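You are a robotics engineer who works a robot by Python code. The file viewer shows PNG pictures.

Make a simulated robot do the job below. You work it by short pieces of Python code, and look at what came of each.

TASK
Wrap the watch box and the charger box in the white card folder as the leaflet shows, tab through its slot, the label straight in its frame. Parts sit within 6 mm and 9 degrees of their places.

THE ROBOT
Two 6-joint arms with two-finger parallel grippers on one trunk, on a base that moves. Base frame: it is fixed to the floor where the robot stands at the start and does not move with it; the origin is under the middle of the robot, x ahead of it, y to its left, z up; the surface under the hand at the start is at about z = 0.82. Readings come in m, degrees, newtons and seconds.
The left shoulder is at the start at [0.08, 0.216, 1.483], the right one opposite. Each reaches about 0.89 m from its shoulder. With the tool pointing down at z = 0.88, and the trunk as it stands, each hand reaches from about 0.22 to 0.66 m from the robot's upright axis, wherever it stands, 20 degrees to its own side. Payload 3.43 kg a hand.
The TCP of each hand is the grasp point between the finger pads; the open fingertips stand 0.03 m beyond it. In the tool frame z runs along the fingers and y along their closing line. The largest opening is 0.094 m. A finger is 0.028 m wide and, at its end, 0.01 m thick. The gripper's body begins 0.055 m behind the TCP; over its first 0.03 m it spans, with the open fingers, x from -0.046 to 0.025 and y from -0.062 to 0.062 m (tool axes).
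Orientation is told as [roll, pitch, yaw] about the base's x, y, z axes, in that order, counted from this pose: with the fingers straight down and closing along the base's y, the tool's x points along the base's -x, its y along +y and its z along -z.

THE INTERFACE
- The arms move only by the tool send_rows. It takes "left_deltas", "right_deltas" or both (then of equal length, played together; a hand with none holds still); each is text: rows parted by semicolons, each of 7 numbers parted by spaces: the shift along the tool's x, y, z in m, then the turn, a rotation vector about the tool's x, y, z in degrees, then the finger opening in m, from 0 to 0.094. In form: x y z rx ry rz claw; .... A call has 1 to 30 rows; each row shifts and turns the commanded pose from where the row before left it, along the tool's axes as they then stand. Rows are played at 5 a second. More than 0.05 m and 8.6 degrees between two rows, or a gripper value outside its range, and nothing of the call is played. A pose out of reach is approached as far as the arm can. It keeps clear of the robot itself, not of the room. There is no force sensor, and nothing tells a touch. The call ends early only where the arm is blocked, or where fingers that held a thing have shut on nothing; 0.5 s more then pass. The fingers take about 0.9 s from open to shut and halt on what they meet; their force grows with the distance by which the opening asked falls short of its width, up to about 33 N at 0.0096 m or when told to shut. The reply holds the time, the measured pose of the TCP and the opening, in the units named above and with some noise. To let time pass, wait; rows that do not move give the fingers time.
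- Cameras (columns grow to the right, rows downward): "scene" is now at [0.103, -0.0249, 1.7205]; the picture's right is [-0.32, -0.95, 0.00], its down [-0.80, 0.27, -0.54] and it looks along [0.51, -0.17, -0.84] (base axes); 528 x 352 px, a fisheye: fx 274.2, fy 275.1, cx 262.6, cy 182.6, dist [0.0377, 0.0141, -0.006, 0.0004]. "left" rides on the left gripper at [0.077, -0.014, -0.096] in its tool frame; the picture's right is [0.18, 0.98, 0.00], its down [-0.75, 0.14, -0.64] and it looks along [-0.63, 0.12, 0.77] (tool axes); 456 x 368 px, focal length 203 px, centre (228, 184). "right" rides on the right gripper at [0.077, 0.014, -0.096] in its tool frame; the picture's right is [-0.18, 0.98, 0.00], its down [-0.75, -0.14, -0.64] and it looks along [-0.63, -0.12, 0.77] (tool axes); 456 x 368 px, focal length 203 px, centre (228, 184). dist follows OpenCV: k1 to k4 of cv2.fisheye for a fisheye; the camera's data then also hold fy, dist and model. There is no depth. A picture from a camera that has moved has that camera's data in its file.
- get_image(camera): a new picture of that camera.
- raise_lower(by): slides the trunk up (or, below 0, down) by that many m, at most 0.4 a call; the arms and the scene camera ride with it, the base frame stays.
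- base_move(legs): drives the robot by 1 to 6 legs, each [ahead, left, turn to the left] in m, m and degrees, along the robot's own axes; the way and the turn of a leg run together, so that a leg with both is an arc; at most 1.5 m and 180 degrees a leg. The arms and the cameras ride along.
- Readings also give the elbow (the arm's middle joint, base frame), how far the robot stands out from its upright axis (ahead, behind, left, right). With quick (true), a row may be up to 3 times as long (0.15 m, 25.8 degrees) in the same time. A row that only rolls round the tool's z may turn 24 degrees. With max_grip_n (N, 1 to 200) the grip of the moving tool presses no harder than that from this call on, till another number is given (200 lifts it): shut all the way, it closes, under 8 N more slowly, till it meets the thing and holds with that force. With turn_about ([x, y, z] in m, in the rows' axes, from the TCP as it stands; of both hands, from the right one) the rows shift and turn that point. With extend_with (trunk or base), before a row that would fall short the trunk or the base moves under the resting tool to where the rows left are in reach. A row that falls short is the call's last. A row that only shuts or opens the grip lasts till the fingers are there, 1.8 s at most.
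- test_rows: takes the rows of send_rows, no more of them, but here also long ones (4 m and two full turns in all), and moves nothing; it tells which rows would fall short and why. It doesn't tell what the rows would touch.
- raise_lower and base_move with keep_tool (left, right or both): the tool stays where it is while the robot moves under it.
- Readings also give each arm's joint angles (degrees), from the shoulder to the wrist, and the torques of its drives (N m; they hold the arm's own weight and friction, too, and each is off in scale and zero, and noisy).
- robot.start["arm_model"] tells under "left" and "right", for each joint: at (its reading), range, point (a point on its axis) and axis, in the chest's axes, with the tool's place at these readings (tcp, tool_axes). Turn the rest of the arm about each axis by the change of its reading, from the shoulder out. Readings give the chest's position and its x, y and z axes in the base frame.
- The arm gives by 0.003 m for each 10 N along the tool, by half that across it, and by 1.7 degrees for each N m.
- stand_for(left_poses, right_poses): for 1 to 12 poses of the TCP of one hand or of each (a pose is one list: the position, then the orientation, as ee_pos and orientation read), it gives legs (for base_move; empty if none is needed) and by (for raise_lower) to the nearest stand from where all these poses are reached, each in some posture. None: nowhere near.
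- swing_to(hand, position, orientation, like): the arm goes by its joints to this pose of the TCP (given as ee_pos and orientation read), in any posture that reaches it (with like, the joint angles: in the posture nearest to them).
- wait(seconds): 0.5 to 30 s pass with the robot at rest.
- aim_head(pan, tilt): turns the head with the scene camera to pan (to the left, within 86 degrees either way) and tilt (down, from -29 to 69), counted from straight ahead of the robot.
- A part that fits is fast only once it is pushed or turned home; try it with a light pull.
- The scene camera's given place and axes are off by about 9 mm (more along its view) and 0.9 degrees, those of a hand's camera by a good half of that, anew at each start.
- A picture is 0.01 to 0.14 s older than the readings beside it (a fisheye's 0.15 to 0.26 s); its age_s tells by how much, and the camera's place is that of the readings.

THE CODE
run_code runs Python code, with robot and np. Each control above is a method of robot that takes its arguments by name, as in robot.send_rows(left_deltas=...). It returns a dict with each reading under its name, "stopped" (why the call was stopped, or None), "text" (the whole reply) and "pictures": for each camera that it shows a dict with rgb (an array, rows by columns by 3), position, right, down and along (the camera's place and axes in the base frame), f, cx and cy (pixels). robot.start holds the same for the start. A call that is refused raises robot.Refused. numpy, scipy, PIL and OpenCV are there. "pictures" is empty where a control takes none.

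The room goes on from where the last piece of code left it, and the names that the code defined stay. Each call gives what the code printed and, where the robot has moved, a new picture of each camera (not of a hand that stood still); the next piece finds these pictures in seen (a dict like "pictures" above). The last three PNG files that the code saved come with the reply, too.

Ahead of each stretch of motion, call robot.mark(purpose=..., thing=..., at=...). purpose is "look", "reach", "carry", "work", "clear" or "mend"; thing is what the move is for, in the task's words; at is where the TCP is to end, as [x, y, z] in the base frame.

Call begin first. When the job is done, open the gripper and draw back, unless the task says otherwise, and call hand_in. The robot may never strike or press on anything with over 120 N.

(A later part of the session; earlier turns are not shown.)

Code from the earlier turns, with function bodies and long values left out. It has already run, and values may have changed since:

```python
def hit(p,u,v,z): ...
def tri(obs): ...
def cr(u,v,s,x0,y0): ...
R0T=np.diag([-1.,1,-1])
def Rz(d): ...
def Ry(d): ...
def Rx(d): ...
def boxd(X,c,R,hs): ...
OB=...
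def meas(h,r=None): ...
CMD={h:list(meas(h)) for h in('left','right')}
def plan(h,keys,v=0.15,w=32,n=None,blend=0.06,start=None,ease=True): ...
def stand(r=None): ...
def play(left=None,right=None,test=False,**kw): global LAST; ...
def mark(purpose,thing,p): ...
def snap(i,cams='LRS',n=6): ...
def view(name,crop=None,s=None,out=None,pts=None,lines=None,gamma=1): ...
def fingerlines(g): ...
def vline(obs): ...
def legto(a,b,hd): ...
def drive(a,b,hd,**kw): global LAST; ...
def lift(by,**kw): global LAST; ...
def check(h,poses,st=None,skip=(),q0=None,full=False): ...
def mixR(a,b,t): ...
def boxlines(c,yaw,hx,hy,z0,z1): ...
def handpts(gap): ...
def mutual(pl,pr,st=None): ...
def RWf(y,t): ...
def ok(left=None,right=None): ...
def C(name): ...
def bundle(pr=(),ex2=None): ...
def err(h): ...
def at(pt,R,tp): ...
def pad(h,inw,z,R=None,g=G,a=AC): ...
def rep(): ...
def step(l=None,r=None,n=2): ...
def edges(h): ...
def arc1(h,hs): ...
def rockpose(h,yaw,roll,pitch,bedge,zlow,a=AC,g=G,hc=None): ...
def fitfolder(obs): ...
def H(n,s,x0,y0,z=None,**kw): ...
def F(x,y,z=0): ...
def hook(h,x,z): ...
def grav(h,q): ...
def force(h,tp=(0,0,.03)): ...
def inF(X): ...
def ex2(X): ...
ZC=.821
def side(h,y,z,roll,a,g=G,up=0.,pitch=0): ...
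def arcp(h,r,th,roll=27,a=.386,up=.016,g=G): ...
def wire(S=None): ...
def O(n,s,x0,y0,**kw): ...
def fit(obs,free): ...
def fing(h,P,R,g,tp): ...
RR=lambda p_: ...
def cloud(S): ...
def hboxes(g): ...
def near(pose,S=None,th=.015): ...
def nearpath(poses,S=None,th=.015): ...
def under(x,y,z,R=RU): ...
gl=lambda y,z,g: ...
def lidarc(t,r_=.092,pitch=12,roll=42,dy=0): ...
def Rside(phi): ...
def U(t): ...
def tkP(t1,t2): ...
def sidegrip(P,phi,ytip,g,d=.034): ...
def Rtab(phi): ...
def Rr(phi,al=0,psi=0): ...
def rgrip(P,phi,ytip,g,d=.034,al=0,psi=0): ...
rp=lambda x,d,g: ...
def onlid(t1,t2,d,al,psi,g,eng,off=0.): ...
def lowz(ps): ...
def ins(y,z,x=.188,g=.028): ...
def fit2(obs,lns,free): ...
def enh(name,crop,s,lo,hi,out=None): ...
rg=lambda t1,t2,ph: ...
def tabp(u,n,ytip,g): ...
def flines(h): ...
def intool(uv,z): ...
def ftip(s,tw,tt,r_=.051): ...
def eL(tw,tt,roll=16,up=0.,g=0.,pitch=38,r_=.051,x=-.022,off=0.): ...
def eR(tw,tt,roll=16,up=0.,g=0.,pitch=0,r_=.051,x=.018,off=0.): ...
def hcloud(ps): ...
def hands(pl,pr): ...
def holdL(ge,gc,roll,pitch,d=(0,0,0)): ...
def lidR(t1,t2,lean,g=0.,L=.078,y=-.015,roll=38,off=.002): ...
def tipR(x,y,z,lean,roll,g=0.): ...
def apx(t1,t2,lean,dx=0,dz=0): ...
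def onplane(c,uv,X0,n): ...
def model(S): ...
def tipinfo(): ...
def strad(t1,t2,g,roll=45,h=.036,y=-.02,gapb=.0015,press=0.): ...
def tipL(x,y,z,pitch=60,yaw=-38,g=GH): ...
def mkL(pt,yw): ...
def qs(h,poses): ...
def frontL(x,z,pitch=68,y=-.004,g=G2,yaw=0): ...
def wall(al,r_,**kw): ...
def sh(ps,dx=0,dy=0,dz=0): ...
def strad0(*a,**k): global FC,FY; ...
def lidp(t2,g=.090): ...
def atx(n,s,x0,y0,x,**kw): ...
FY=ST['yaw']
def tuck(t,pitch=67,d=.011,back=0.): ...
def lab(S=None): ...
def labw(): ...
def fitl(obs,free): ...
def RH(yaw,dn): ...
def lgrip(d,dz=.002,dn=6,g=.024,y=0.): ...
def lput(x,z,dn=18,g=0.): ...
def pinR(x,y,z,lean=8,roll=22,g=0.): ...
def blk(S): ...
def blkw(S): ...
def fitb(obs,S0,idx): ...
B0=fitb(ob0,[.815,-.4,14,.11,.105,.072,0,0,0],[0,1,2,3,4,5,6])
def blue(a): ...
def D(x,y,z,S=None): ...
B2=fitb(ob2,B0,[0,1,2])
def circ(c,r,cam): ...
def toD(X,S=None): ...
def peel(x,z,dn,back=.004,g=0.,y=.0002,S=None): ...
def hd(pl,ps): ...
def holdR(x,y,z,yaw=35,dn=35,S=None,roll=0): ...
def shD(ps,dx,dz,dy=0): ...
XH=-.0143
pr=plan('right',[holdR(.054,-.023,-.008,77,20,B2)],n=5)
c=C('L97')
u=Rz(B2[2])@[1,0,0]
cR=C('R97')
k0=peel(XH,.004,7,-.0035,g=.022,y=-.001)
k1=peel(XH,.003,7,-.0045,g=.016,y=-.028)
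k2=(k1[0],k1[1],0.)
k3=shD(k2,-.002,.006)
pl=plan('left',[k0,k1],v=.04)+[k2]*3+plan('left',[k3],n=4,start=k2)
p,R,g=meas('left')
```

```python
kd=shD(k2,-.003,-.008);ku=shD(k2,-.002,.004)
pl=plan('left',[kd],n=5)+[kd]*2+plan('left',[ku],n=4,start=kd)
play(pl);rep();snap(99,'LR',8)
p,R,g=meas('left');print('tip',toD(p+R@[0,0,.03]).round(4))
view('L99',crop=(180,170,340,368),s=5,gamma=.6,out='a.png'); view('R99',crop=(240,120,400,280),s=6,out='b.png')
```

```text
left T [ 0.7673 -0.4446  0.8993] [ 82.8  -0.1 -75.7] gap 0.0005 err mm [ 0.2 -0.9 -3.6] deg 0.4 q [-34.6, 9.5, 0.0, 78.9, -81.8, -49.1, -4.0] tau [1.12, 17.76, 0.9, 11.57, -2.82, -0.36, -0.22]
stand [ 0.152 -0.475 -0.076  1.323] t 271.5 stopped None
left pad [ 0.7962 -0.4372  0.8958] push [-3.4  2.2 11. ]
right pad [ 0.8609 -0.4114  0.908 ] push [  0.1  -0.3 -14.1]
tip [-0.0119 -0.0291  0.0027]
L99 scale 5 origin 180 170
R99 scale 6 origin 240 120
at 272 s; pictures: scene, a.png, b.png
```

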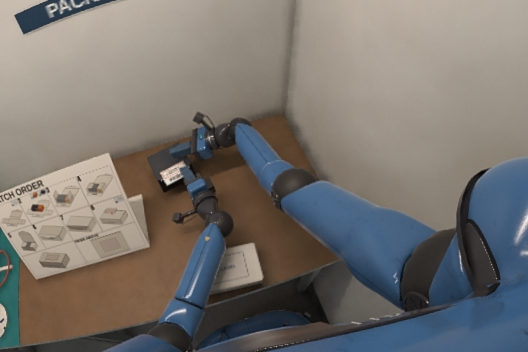

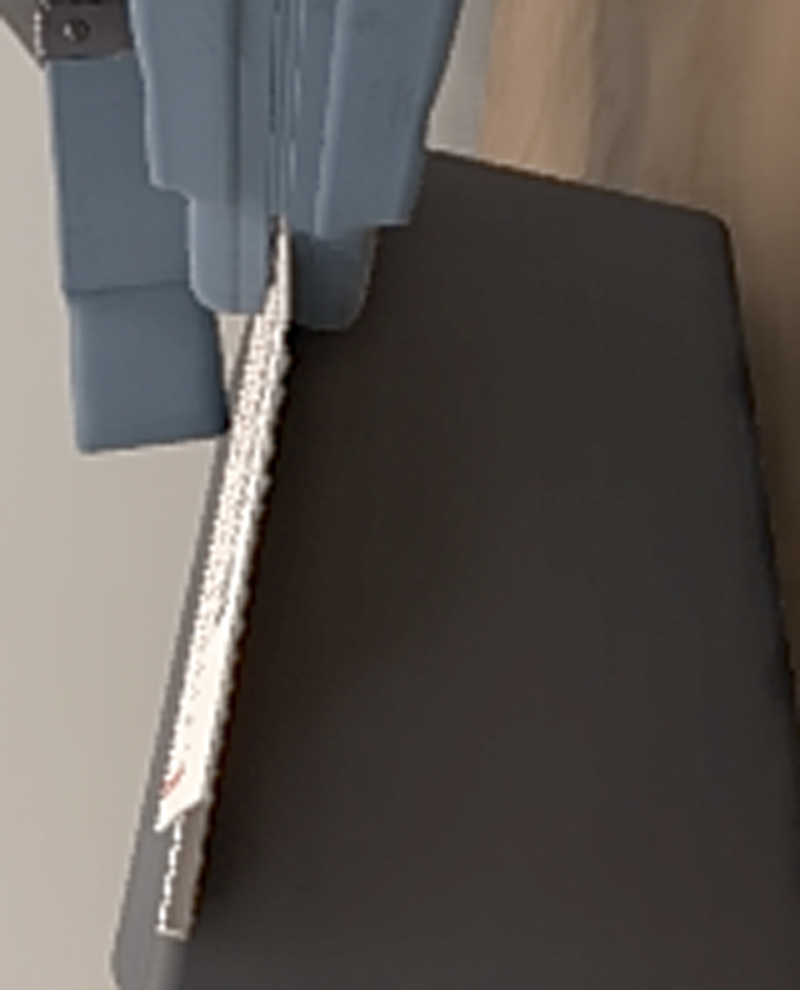

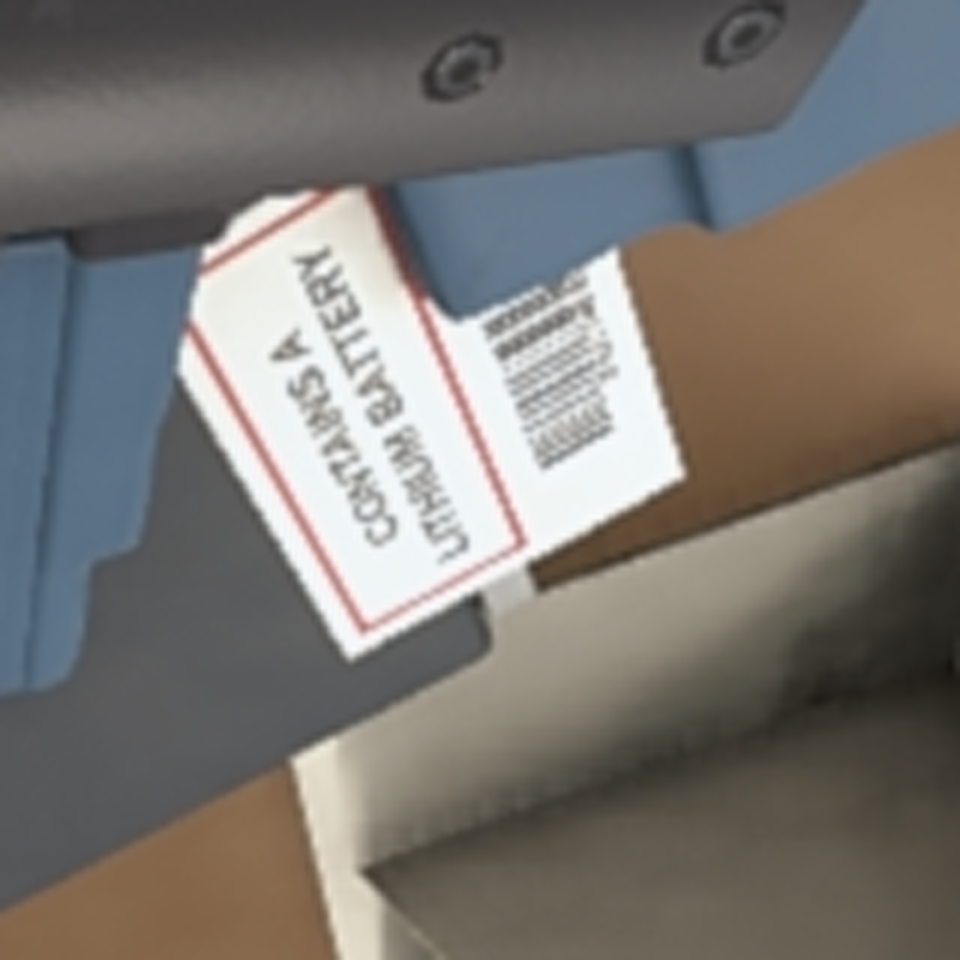

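```python
k5=shD(k2,-.004,.014);k6=shD(k2,-.018,.016,.004)
pr=plan('right',[holdR(.052,-.023,-.022,77,20,B2)],n=5)
play([ku]+plan('left',[k5,k6],n=10),pr);rep();snap(100,'LR',8)
p,R,g=meas('left');print('tip',toD(p+R@[0,0,.03]).round(4))
view('L100',crop=(180,170,340,368),s=5,gamma=.6,out='a.png'); view('R100',crop=(240,120,400,280),s=6,out='b.png')
```

```text
left T [ 0.7486 -0.4444  0.9149] [ 83.1   0.  -75.2] gap 0.0 err mm [-2.  -0.5 -0. ] deg 0.2 q [-35.9, 7.3, 0.0, 83.8, -79.9, -51.3, -7.3] tau [0.36, 12.79, 0.87, 7.21, -0.86, 0.28, -0.14]
right T [ 0.8523 -0.4387  0.9175] [  4.1  72.6 -99.1] gap 0.0002 err mm [ 1.1 -1.5 24.6] deg 2.9 q [-6.2, 46.0, 0.0, 28.2, 77.4, -67.1, 78.8] tau [-0.35, -1.72, 0.44, -6.36, -5.85, 1.32, -0.1]
stand [ 0.147 -0.476 -0.07   1.322] t 274.7 stopped None
left pad [ 0.7774 -0.4368  0.9113] push [ 0.1 -0.3  0.4]
right pad [ 0.8589 -0.4108  0.9085] push [  0.    0.2 -34.3]
tip [-0.0299 -0.0239  0.0185]
L100 scale 5 origin 180 170
R100 scale 6 origin 240 120
at 275 s; pictures: scene, left, a.png, b.png
```

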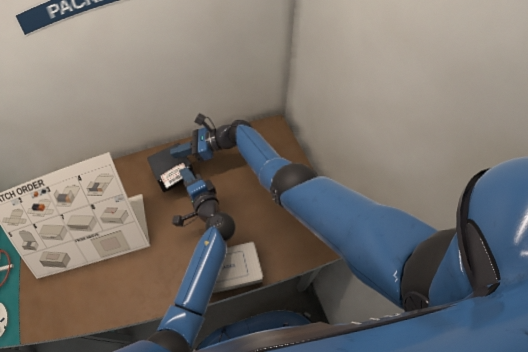

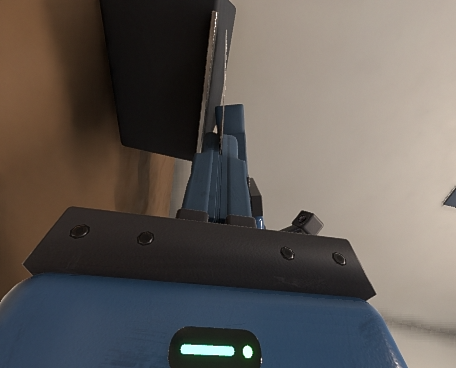

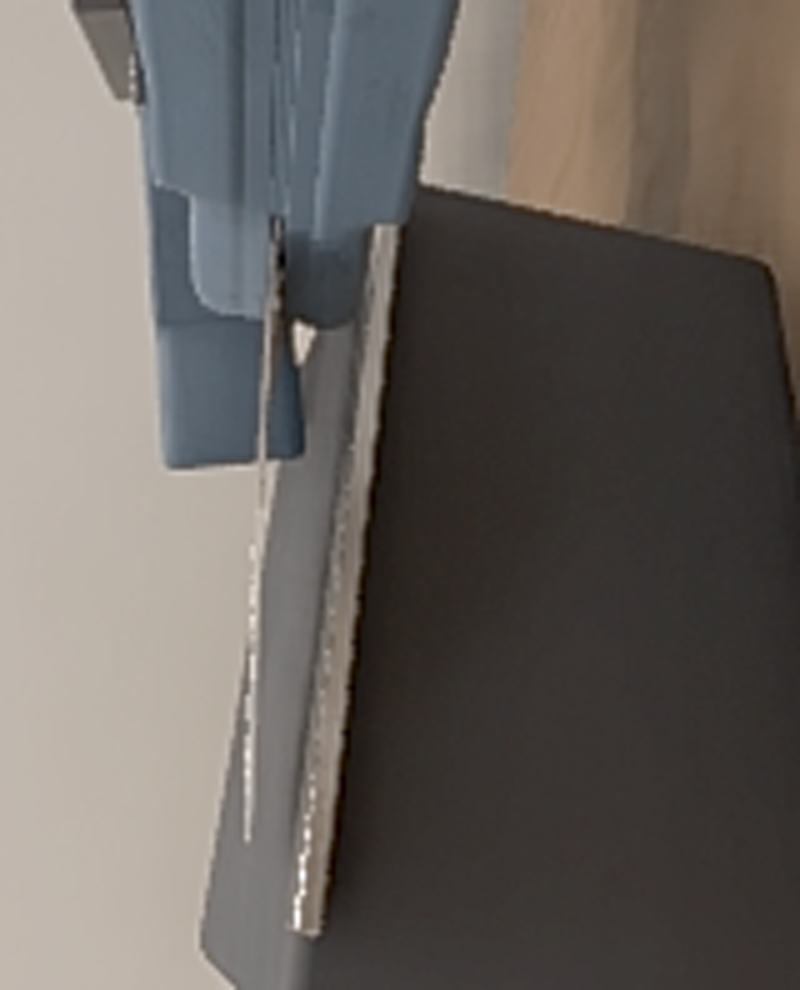

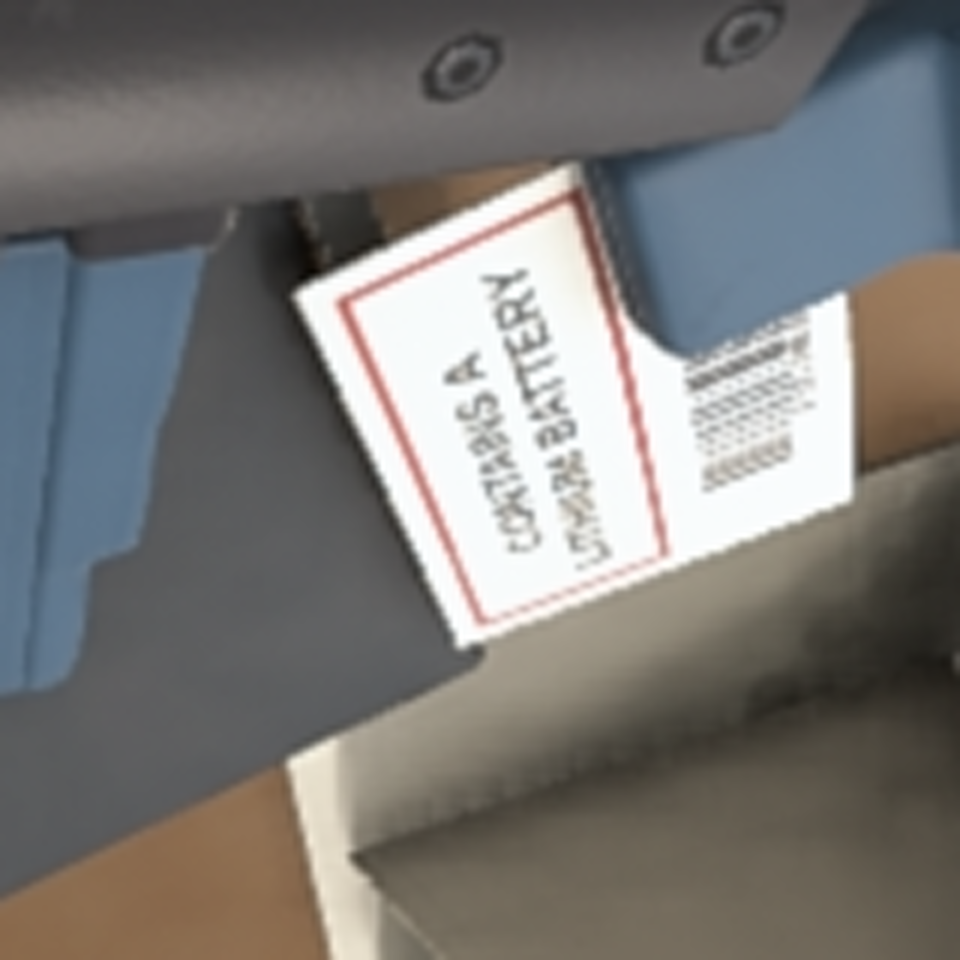

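```python
def intool(X,ps=None):
    p,R,g=ps or meas('left');return (np.array(X)-p)@R
cR,cL=C('R100'),C('L100')
X,e=tri([(cR,*cr(458,648,6,240,120)),(cL,*cr(248,842,5,180,170))]);print('BL',intool(X).round(4),toD(X).round(4),e)
p,R,g=meas('left');n_=np.cross(X-(p+R@[0,0,.03]),R[:,2]);n_/=np.linalg.norm(n_)
for nm,uv in(('BR',(291,291)),('FL',(853,503)),('redFR',(581,192)),('redFL',(668,552)),('redBR',(341,300)),('redBL',(482,625))): print(nm,intool(onplane(cR,cr(*uv,6,240,120),X,n_)).round(4))
print(R.round(2))
LT=np.array([[x,-.13*max(0,x-.012),z] for x in np.linspace(-.01,.07,7) for z in np.linspace(.009,.064,5)])
def lput2(x,y,z,dn=20,roll=6,g=0.,yaw=0):
    R=Rz(FY+yaw)@Ry(dn)@Rx(roll)@RH(0,0);return (at(F(x,y,z),R,[0,0,.03]),R,g)
def labgap(pl,pr):
    n=max(len(pl),len(pr));pl=list(pl)+[pl[-1]]*(n-len(pl));pr=list(pr)+[pr[-1]]*(n-len(pr))
    print('label-right',[min(round(float(boxd((LT@a[1].T+a[0]-b[0])@b[1],np.array(c),np.eye(3),np.array(hs)).min())*1000) for c,hs in hboxes(b[2]).values()) for a,b in zip(pl,pr)],'min z',[round(float((LT@a[1].T+a[0])[:,2].min()),3) for a in pl])
DA=.155
fw=lambda ps:(ps[0]+[DA,0,0],ps[1],ps[2])
hov=lput2(-.008,-.03,.10);wR=pinR(.045,-.085,.085,-5,40)
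l0=tuple(CMD['left']);r0=tuple(CMD['right'])
pl=plan('left',[shD(l0,-.02,.025),fw(hov)],v=.09,w=25,n=16,blend=.1)
pr=plan('right',[holdR(.052,-.026,.02,77,22,B2),holdR(.04,-.08,.035,78,30,B2),fw(wR)],v=.12,w=25,n=16,blend=.06)
OB['block']=(D(.055,0,-.036,B2),Rz(B2[2]),np.array([.056,.059,.036]));OB.pop('label',0)
ql=check('left',pl);qr=check('right',pr[3:]);hands(pl,pr);mutual(pl,pr);labgap(pl,pr);ok(pl,pr)
s_=[stand()[0]-DA,stand()[1],0,stand()[3]]
check('left',[lput2(-.008,-.03,.058),lput2(-.05,-.03,.07)],st=s_,q0=ql,skip=('box',))
for a in((.02,0,.048,0,35),(.02,.027,.048,0,35),(-.02,.027,.048,-8,30),(-.02,-.027,.048,-8,30)): check('right',[pinR(*a)],st=s_,q0=qr,skip=('box',));print(hd([lput2(-.008,-.03,.058)],pinR(*a)))
```

```text
BL [ 0.0693 -0.0068  0.0652] [0.0043 0.0454 0.0076] [array([-0.3, -0.7]), array([-1. ,  0.6])]
BR [-0.0107  0.001   0.0638]
FL [ 0.073  -0.0071  0.0083]
redFR [-0.0049  0.0005  0.0322]
redFL [ 0.0672 -0.0066  0.0332]
redBR [-0.006   0.0006  0.0593]
redBL [ 0.0671 -0.0065  0.0606]
[[-0.26  0.12  0.96]
 [ 0.97  0.03  0.25]
 [-0.    0.99 -0.12]]
left end q [-54. -10.   0. 114. -56. -59. -37.] margin 32.7 ikerr 0.0001 dq 3 {'block': 0.034, 'table': 0.052, 'box': 0.03}
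right end q [   3.   11.    0.  107.   42. -106.  107.] margin 8.7 ikerr 0.0001 dq 17 {'block': 0.026}
hands (28, 'tip+', 'plate', 0) end (38, 'tip+', 'tip-', 15)
between arms 0.029 at 0 of 16
label-right [21, 27, 38, 52, 65, 68, 63, 58, 53, 46, 40, 35, 30, 27, 27, 27] min z [0.904, 0.912, 0.919, 0.923, 0.923, 0.922, 0.921, 0.919, 0.918, 0.917, 0.915, 0.914, 0.913, 0.911, 0.909, 0.908]
every row is in reach
left end q [-61. -15.   0. 113. -62. -62. -27.] margin 34.2 ikerr 0.0 dq 8 {'table': 0.048}
right end q [ -12.   11.    0.  102.   34. -100.  117.] margin 14.6 ikerr 0.0 dq 14 {'table': 0.048}
0
right end q [-15.  13.   0. 101.  33. -98. 119.] margin 16.8 ikerr 0.0 dq 18 {'table': 0.048}
21
right end q [-21.   4.   0. 112.  23. -95. 121.] margin 19.5 ikerr 0.0 dq 24 {'table': 0.046}
-11
right end q [-13.   1.   0. 116.  26. -99. 115.] margin 16.0 ikerr 0.0 dq 16 {'table': 0.046}
-8
at 275 s; pictures: scene
```

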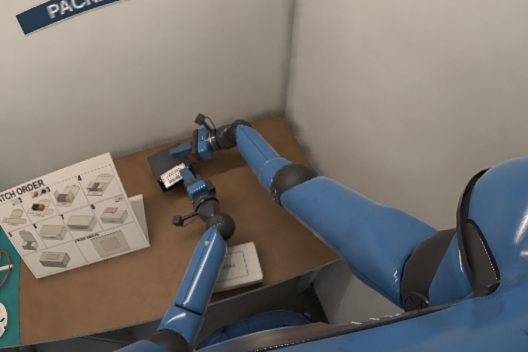

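```python
mark('carry','label',lput2(-.008,-.03,.058)[0])
play(pl,pr)
st=stand();drive(st[0]-DA,st[1],0.)
snap(101,'LRS',10)
def labline():
    p,R,g=meas('left');return [[p+R@np.array(v) for v in((-.0107,0,.009),(.016,0,.009),(.0693,-.007,.009),(.0693,-.007,.0645),(.016,0,.0645),(-.0107,0,.0645),(-.0107,0,.009))]]
def frame(): return [[F(-.0024+x*.034,y*.0465,.047) for x,y in((1,1),(1,-1),(-1,-1),(-1,1),(1,1))]]
view('L101',crop=(180,150,420,368),s=4,gamma=.8,lines=labline()+frame(),out='a.png'); view('R101',crop=(180,170,456,368),s=4,lines=labline()+frame(),out='b.png');view('S101',crop=(130,100,280,270),s=6,lines=labline()+frame()+blkw(B0),out='c.png')
```

```text
left T [ 0.5875 -0.5106  0.9314] [ 70.    5.7 -96.5] gap 0.0 err mm [-1.9  0.5  0.1] deg 0.3 q [-55.2, -10.4, 0.0, 114.7, -56.8, -60.6, -36.4] tau [-0.14, 6.19, 0.42, 6.67, -0.82, 0.53, -0.02]
right T [ 0.6555 -0.5815  0.9386] [  7.   39.8 -90.5] gap 0.0002 err mm [-0.9 -0.9  2.7] deg 0.4 q [2.9, 10.6, 0.0, 108.6, 42.0, -106.9, 107.2] tau [-0.4, 12.27, 0.05, 6.45, 0.7, 0.47, -0.11]
stand [ 0.153 -0.476 -0.07   1.323] t 279.1 stopped None
left T [ 0.4356 -0.5115  0.9322] [ 70.    5.7 -96.4] gap 0.0 err mm [0. 0. 0.] deg 0.0 q [-55.3, -10.4, 0.0, 114.7, -56.9, -60.6, -36.4] tau [0.48, 6.41, 0.69, 6.97, -0.81, 0.6, -0.09]
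right T [ 0.502  -0.5836  0.9388] [  7.   39.8 -90.4] gap 0.0002 err mm [0. 0. 0.] deg 0.0 q [2.9, 10.6, 0.0, 108.6, 42.0, -106.9, 107.2] tau [-0.26, 11.94, -0.04, 6.6, 0.65, 0.54, -0.07]
stand [-0.001 -0.477  0.009  1.323] t 281.1 stopped None
[0.544, 0.396, 0.363, 0.357]
L101 scale 4 origin 180 150
R101 scale 4 origin 180 170
S101 scale 6 origin 130 100
at 281 s; pictures: scene, right, left, a.png, b.png, c.png
```

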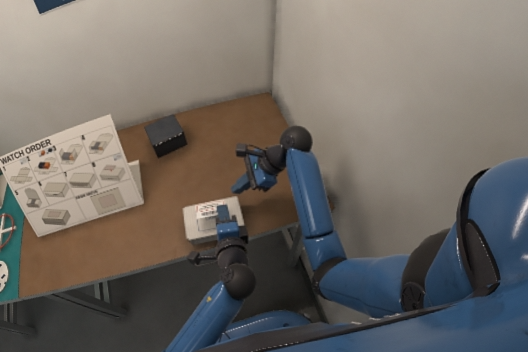

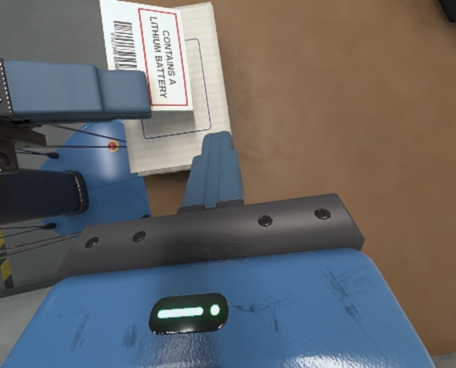

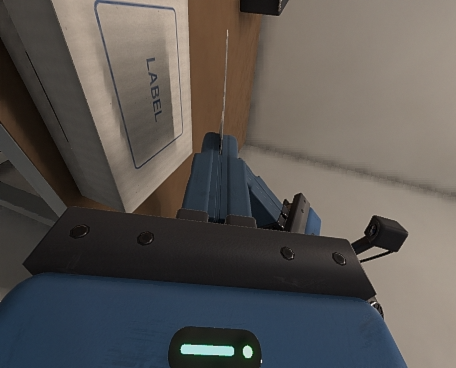

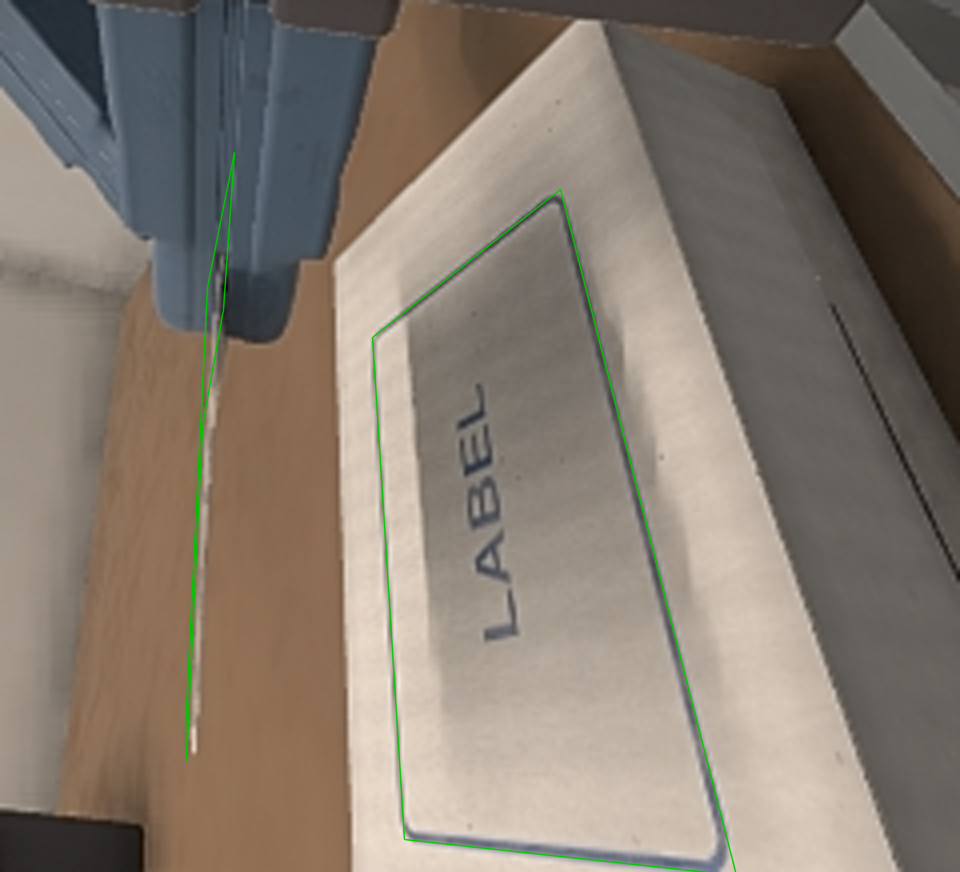

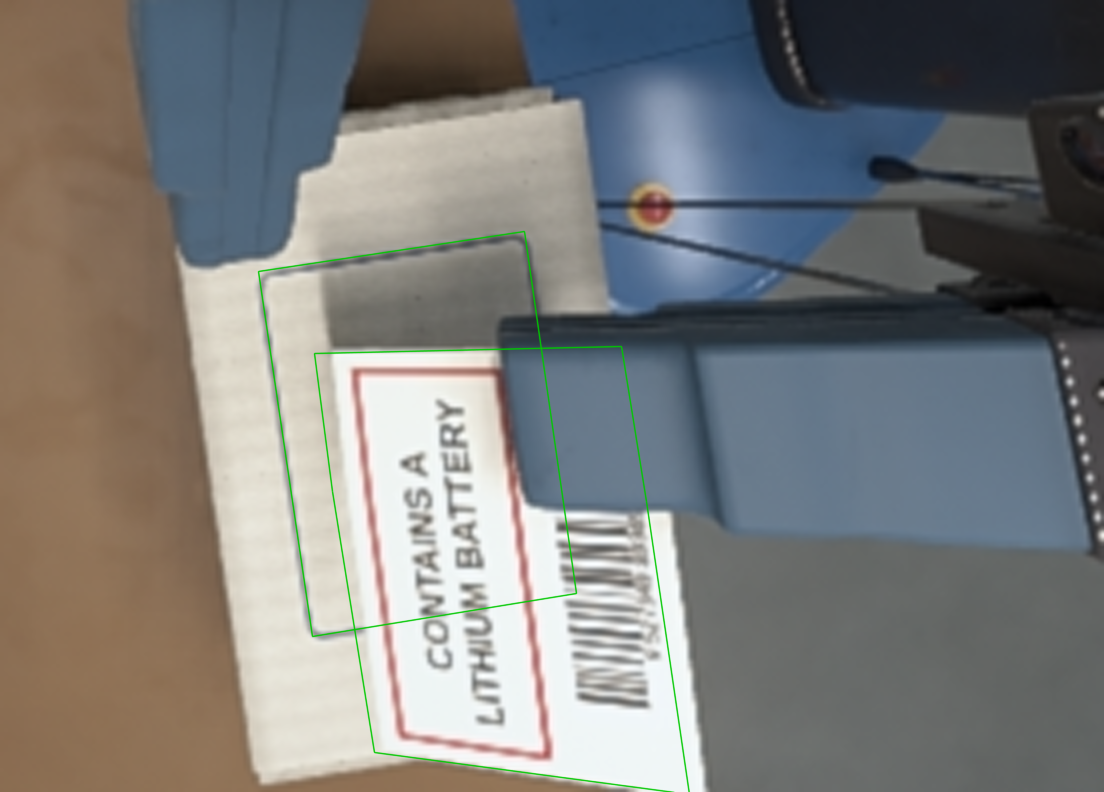

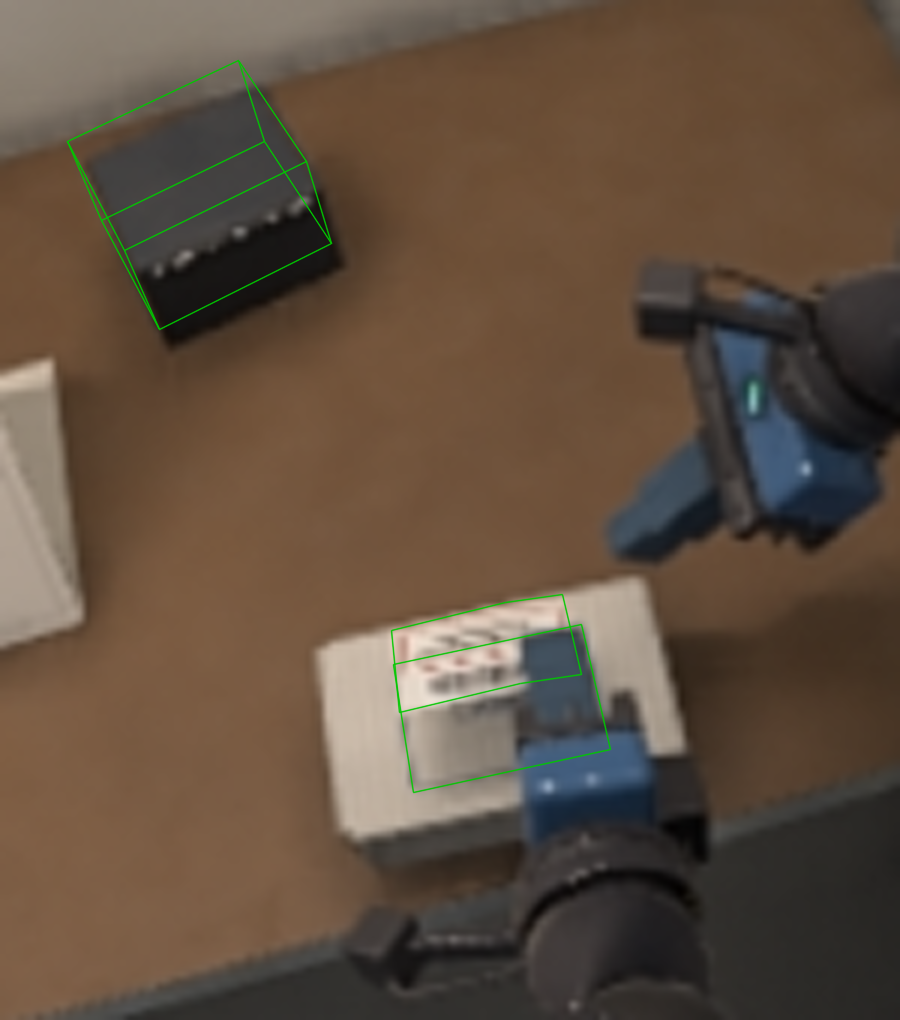

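```python
cR,cL=C('R101'),C('L101')
FR_={}
for nm,ur,ul in(('BR',(262,274),(375,339)),('BL',(314,637),(407,835)),('FR',(524,236),(559,194))):
    X,e=tri([(cR,*cr(*ur,4,180,170)),(cL,*cr(*ul,4,180,150))]);print('frame',nm,inF(X).round(4),e)
for nm,ul in(('BR',(375,339)),('BL',(407,835)),('FR',(559,194)),('FL',(728,868))): print('L frame',nm,inF(hit(cL,*cr(*ul,4,180,150),ZC+.047)).round(4))
for nm,ur in(('BR',(262,274)),('BL',(314,637)),('FR',(524,236))): print('R frame',nm,inF(hit(cR,*cr(*ur,4,180,170),ZC+.047)).round(4))
X,e=tri([(cR,*cr(385,750,4,180,170)),(cL,*cr(193,754,4,180,150))]);print('BL',intool(X).round(4),inF(X).round(4),e)
p,R,g=meas('left');n_=np.cross(X-(p+R@[.005,0,.03]),R[:,2]);n_/=np.linalg.norm(n_)
for nm,uv in(('BL',(385,750)),('redBL',(401,737)),('redFL',(550,757)),('FL',(707,795)),('Fmid',(668,512))):
    Y=onplane(cR,cr(*uv,4,180,170),X,n_);print(nm,intool(Y).round(4),inF(Y).round(4))
for nm,uv in(('BR',(333,350)),('redBR',(355,372)),('tipR',(499,320))):
    Y=onplane(cR,cr(*uv,4,180,170),p,R[:,1]);print(nm,intool(Y).round(4),inF(Y).round(4))
print('tip',inF(p+R@[0,0,.03]).round(4))
view('R101',crop=(240,220,380,368),s=7,lines=flines('left'),out='b.png',gamma=1.5)
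```

```text
frame BR [ 0.0307 -0.0457  0.0467] [array([ 0., -0.]), array([-0.,  0.])]
frame BL [0.0309 0.0463 0.0472] [array([ 0.1, -0.6]), array([-0.4,  0.6])]
frame FR [-0.0361 -0.0453  0.0472] [array([ 0.1, -0.1]), array([-0. ,  0.1])]
L frame BR [ 0.0302 -0.0454  0.047 ]
L frame BL [0.0306 0.0459 0.047 ]
L frame FR [-0.0359 -0.0456  0.047 ]
L frame FL [-0.0355  0.046   0.047 ]
R frame BR [ 0.0307 -0.0457  0.047 ]
R frame BL [0.031 0.047 0.047]
R frame FR [-0.0361 -0.0452  0.047 ]
BL [ 0.0687 -0.0077  0.0623] [0.0229 0.0393 0.0896] [array([ 0. , -0.6]), array([-0.4,  0.5])]
BL [ 0.0692 -0.0077  0.0624] [0.023  0.0398 0.0896]
redBL [ 0.0661 -0.0074  0.0588] [0.0196 0.0366 0.0909]
redFL [ 0.0663 -0.0074  0.0314] [-0.0061  0.0366  0.1002]
FL [ 0.0696 -0.0078  0.0061] [-0.0299  0.0398  0.1087]
Fmid [ 0.0185 -0.0016  0.0057] [-0.0297 -0.0118  0.1096]
BR [-0.0111  0.      0.0606] [ 0.0217 -0.041   0.0895]
redBR [-0.0068  0.      0.0568] [ 0.0182 -0.0367  0.0912]
tipR [-0.0159  0.      0.0288] [-0.0084 -0.0459  0.0998]
tip [-0.0068 -0.0301  0.101 ]
R101 scale 7 origin 240 220
at 281 s; pictures: b.png
```

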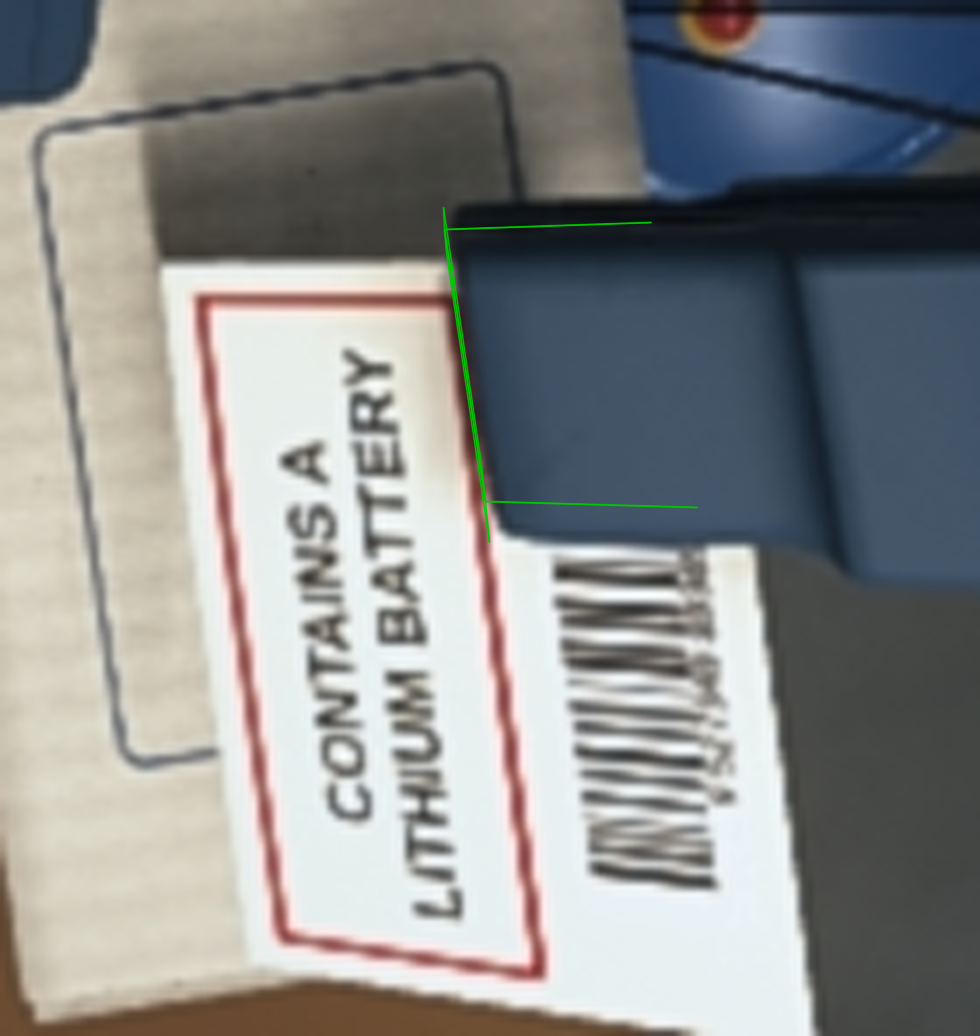

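```python
l0=tuple(CMD['left'])
k1=sh(l0,.0027,.001,-.02);k2=sh(l0,.0027,.001,-.0405)
pl=plan('left',[k1,k2],v=.035)
if ok(pl):
    play(pl);rep();snap(102,'LR',10)
    def labline():
        p,R,g=meas('left');return [[p+R@np.array(v) for v in((-.011,0,.0055),(.016,0,.0057),(.069,-.0077,.0061),(.069,-.0077,.0622),(.016,0,.061),(-.011,0,.0606),(-.011,0,.0055))]]
    def tgt(): return [[F(-.0027+x*.0277,.0004+y*.04,.048) for x,y in((1,1),(1,-1),(-1,-1),(-1,1),(1,1))]]
    p,R,g=meas('left');print('tip',inF(p+R@[0,0,.03]).round(4))
    view('L102',crop=(180,150,400,368),s=4,gamma=.8,lines=tgt(),out='a.png'); view('R102',crop=(220,190,380,350),s=6,lines=tgt(),out='b.png',gamma=1.5)
```

```text
every row is in reach
left T [ 0.4376 -0.511   0.8907] [ 70.    5.7 -96.4] gap 0.0 err mm [-0.7 -0.3 -1. ] deg 0.0 q [-54.9, -10.8, 0.0, 107.7, -60.6, -56.4, -29.2] tau [0.58, 5.99, 0.56, 7.47, -0.75, 0.53, 0.0]
stand [-0.001 -0.477  0.015  1.323] t 282.9 stopped None
left pad [ 0.4657 -0.5132  0.8805] push [ 0.  -0.1  0.6]
right pad [ 0.5061 -0.5645  0.9158] push [-0.3 -0.7  1.3]
tip [-0.0048 -0.0294  0.0595]
L102 scale 4 origin 180 150
R102 scale 6 origin 220 190
at 283 s; pictures: scene, left, a.png, b.png
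```

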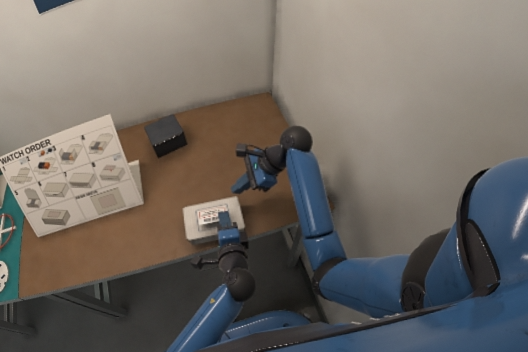

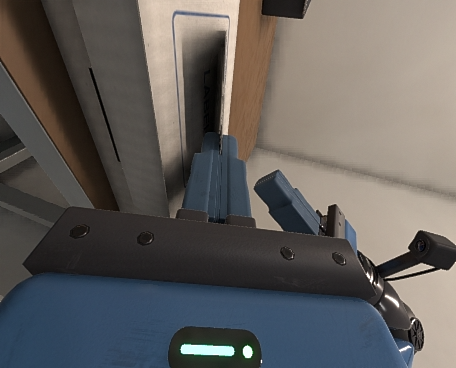

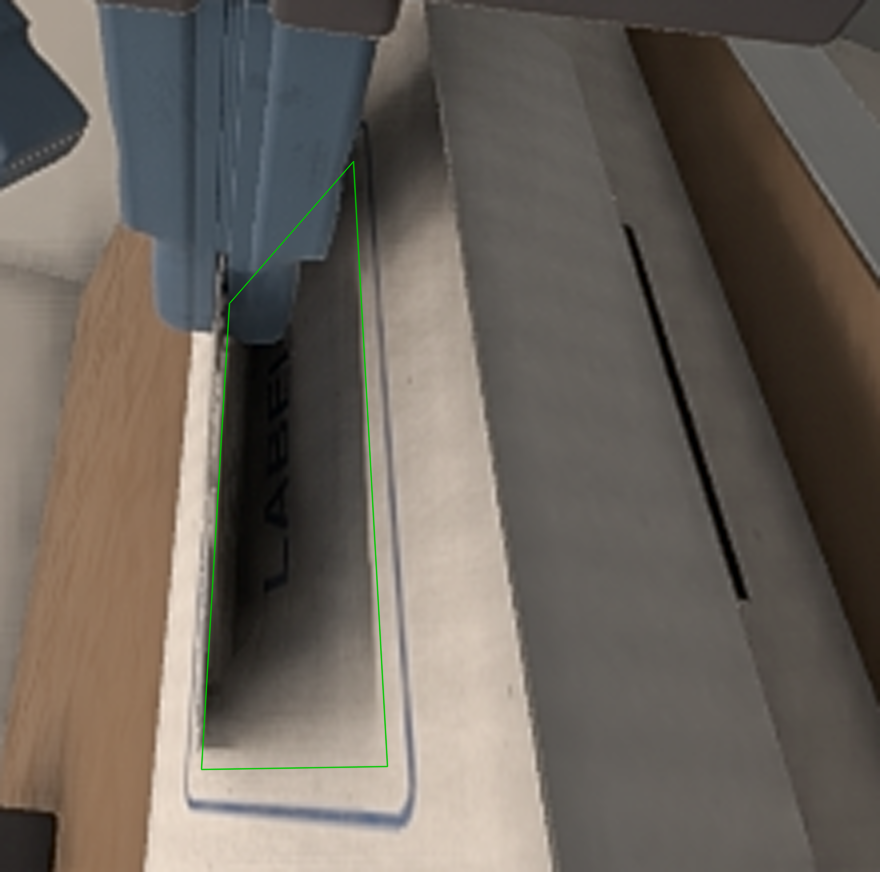

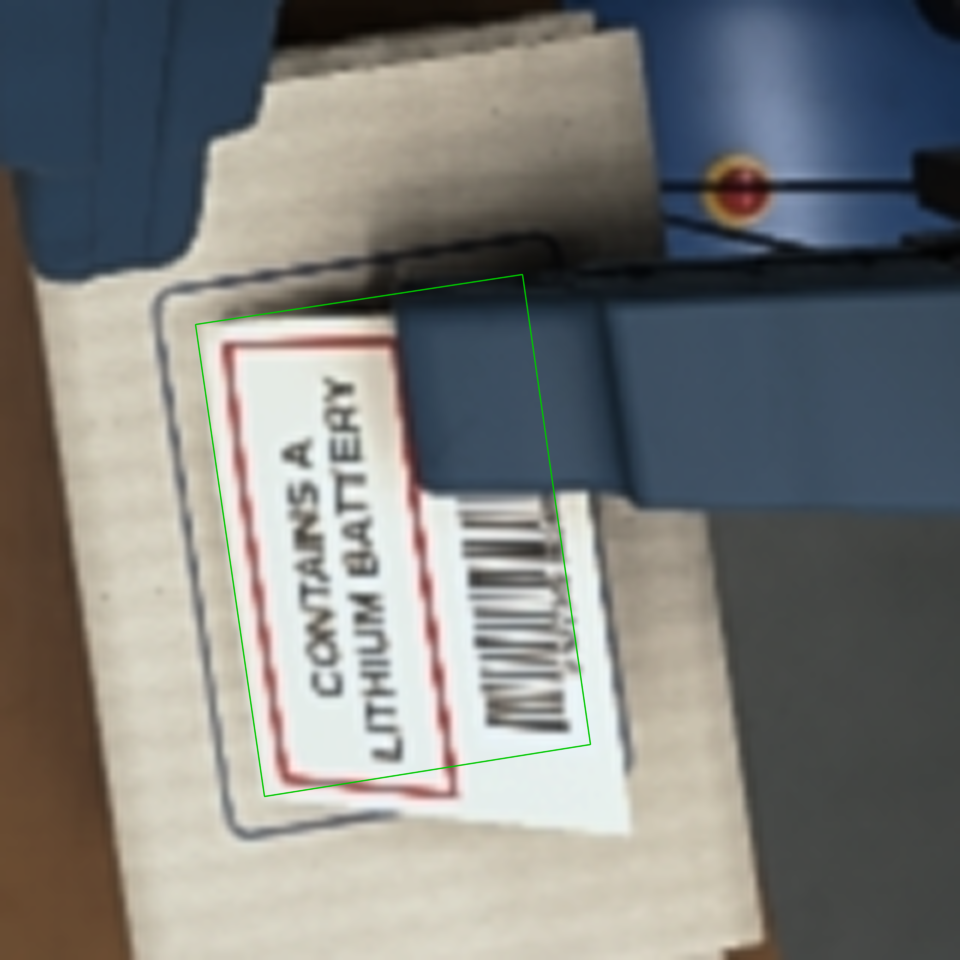

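```python
def dab(x,y,z,lean=-8,roll=32,yaw=0):
    R=Rz(FY+yaw)@Ry(lean)@Rx(roll)@Rz(-90)@R0T
    cs=np.array([[sx*.014,sy*.008,.029] for sx in(-1,1) for sy in(-1,1)]);zs=(cs@R.T)[:,2];tp=cs[zs<zs.min()+1e-4].mean(0)
    return (at(F(x,y,z),R,tp),R,0.)
p,R,g=CMD['left'];tc=inF(p+R@[0,0,.03]);print('cmd tip',tc.round(4))
DN=34
lay=lput2(tc[0]+.0004,tc[1],tc[2]-.0025,DN,1.5)
for lean in(0,6,12):
  for yaw in(0,15):
    for y in(0,.022):
        ps=dab(.013,y,.048,lean,38,yaw);print(lean,yaw,y,'gap',hd([lay],ps),'tip centre',inF(ps[0]+ps[1]@[0,0,.03]).round(3),end=' ');check('right',[ps],skip=('box','table'))
print(near(lay,th=.008));check('left',[lay],skip=('table',))
```

```text
cmd tip [-0.0041 -0.0291  0.0605]
0 0 0 gap 0 tip centre [0.013 0.012 0.056] right end q [-11.   9.   0. 104.  37. -99. 116.] margin 15.9 ikerr 0.0 dq 14 {}
0 0 0.022 gap 4 tip centre [0.013 0.034 0.056] right end q [-14.  10.   0. 102.  36. -97. 118.] margin 17.8 ikerr 0.0 dq 17 {}
0 15 0 gap -3 tip centre [0.01  0.011 0.056] right end q [ -10.   15.    0.   96.   40. -107.  103.] margin 8.4 ikerr 0.0 dq 13 {}
0 15 0.022 gap 13 tip centre [0.01  0.033 0.056] right end q [ -13.   16.    0.   95.   39. -105.  105.] margin 10.3 ikerr 0.0 dq 16 {}
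6 0 0 gap -2 tip centre [0.006 0.012 0.057] right end q [ -10.   11.    0.  101.   39. -103.  119.] margin 12.0 ikerr 0.0 dq 13 {}
6 0 0.022 gap 6 tip centre [0.006 0.034 0.057] right end q [ -13.   12.    0.  100.   39. -101.  121.] margin 13.9 ikerr 0.0 dq 16 {}
6 15 0 gap -2 tip centre [0.003 0.009 0.057] right end q [ -10.   17.    0.   94.   41. -111.  107.] margin 4.5 ikerr 0.0 dq 15 {}
6 15 0.022 gap 10 tip centre [0.003 0.031 0.057] right end q [ -13.   18.    0.   92.   41. -109.  108.] margin 6.4 ikerr 0.0 dq 16 {}
12 0 0 gap -1 tip centre [0.007 0.012 0.057] right end q [ -10.   14.    0.   97.   42. -106.  122.] margin 8.7 ikerr 0.0 dq 15 {}
12 0 0.022 gap 10 tip centre [0.007 0.034 0.057] right end q [ -12.   15.    0.   95.   41. -104.  124.] margin 10.7 ikerr 0.0 dq 17 {}
12 15 0 gap 0 tip centre [0.004 0.01  0.057] right end q [ -10.   20.    0.   89.   42. -114.  110.] margin 1.4 ikerr 0.0 dq 20 {}
12 15 0.022 gap 13 tip centre [0.004 0.032 0.057] right end q [ -13.   21.    0.   87.   42. -112.  111.] margin 3.4 ikerr 0.0 dq 21 {}
{'tip-/rt': 1, 'fin-/rt': 6, 'tip-/lid': 2, 'fin-/lid': 7}
left end q [-51.  -7.   0. 113. -40. -66. -43.] margin 33.6 ikerr 0.0 dq 20 {'box': 0.003}
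at 283 s; pictures: none, as the robot has not moved
```

```python
pin=dab(.016,.019,.0435,0,35,12);print(hd([lay],dab(.016,.019,.049,0,35,12)))
pl=plan('left',[lay],n=5)
pr=plan('right',[dab(.04,-.01,.08,-2,37,8),dab(.018,.019,.066,0,35,12),dab(.016,.019,.054,0,35,12)],v=.08,blend=.06)
pr+=plan('right',[pin],n=4,start=pr[-1])
hands(pl,pr);mutual(pl,pr);check('right',pr,skip=('box',))
if ok(pl,pr) and hd([lay],pr[-5])>=10:
    mark('work','label',pin[0])
    play(pl,pr);rep();snap(103,'LR',10)
    p,R,g=meas('left');print('tip',inF(p+R@[0,0,.03]).round(4))
    p,R,g=meas('right');print('r',inF(p+R@[-.014,0,.029]).round(4))
    view('L103',crop=(140,150,400,368),s=4,gamma=.8,lines=tgt(),out='a.png'); view('R103',crop=(180,140,380,320),s=5,lines=tgt(),out='b.png',gamma=1.3)
```

```text
14
hands (11, 'tip+', 'fin-', 14) end (11, 'tip+', 'fin-', 14)
between arms 0.014 at 14 of 15
right end q [ -14.   15.    0.   96.   36. -104.  108.] margin 8.2 ikerr 0.0 dq 2 {'table': 0.044}
every row is in reach
left T [ 0.4415 -0.512   0.8948] [ 56.    1.4 -95.9] gap 0.0 err mm [-0.6 -1.1 -1. ] deg 0.3 q [-50.6, -7.6, 0.0, 113.3, -40.4, -66.0, -42.8] tau [0.67, 6.51, 0.71, 8.09, -0.51, 0.76, -0.14]
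right T [ 0.4915 -0.4708  0.902 ] [ -0.   35.4 -82.7] gap 0.0002 err mm [0.3 0.9 5.7] deg 0.4 q [-13.7, 15.6, 0.0, 96.6, 36.5, -104.4, 108.2] tau [0.21, 10.28, 0.13, 2.68, -1.05, 0.64, -0.16]
stand [-0.002 -0.476  0.015  1.323] t 286.1 stopped None
left pad [ 0.4663 -0.5141  0.878 ] push [-2.6  0.3  2.4]
right pad [ 0.4892 -0.4536  0.8775] push [  3.6   0.5 -11.4]
tip [-0.0042 -0.0304  0.057 ]
r [0.0162 0.0201 0.0493]
L103 scale 4 origin 140 150
R103 scale 5 origin 180 140
at 286 s; pictures: scene, right, left, a.png, b.png
```

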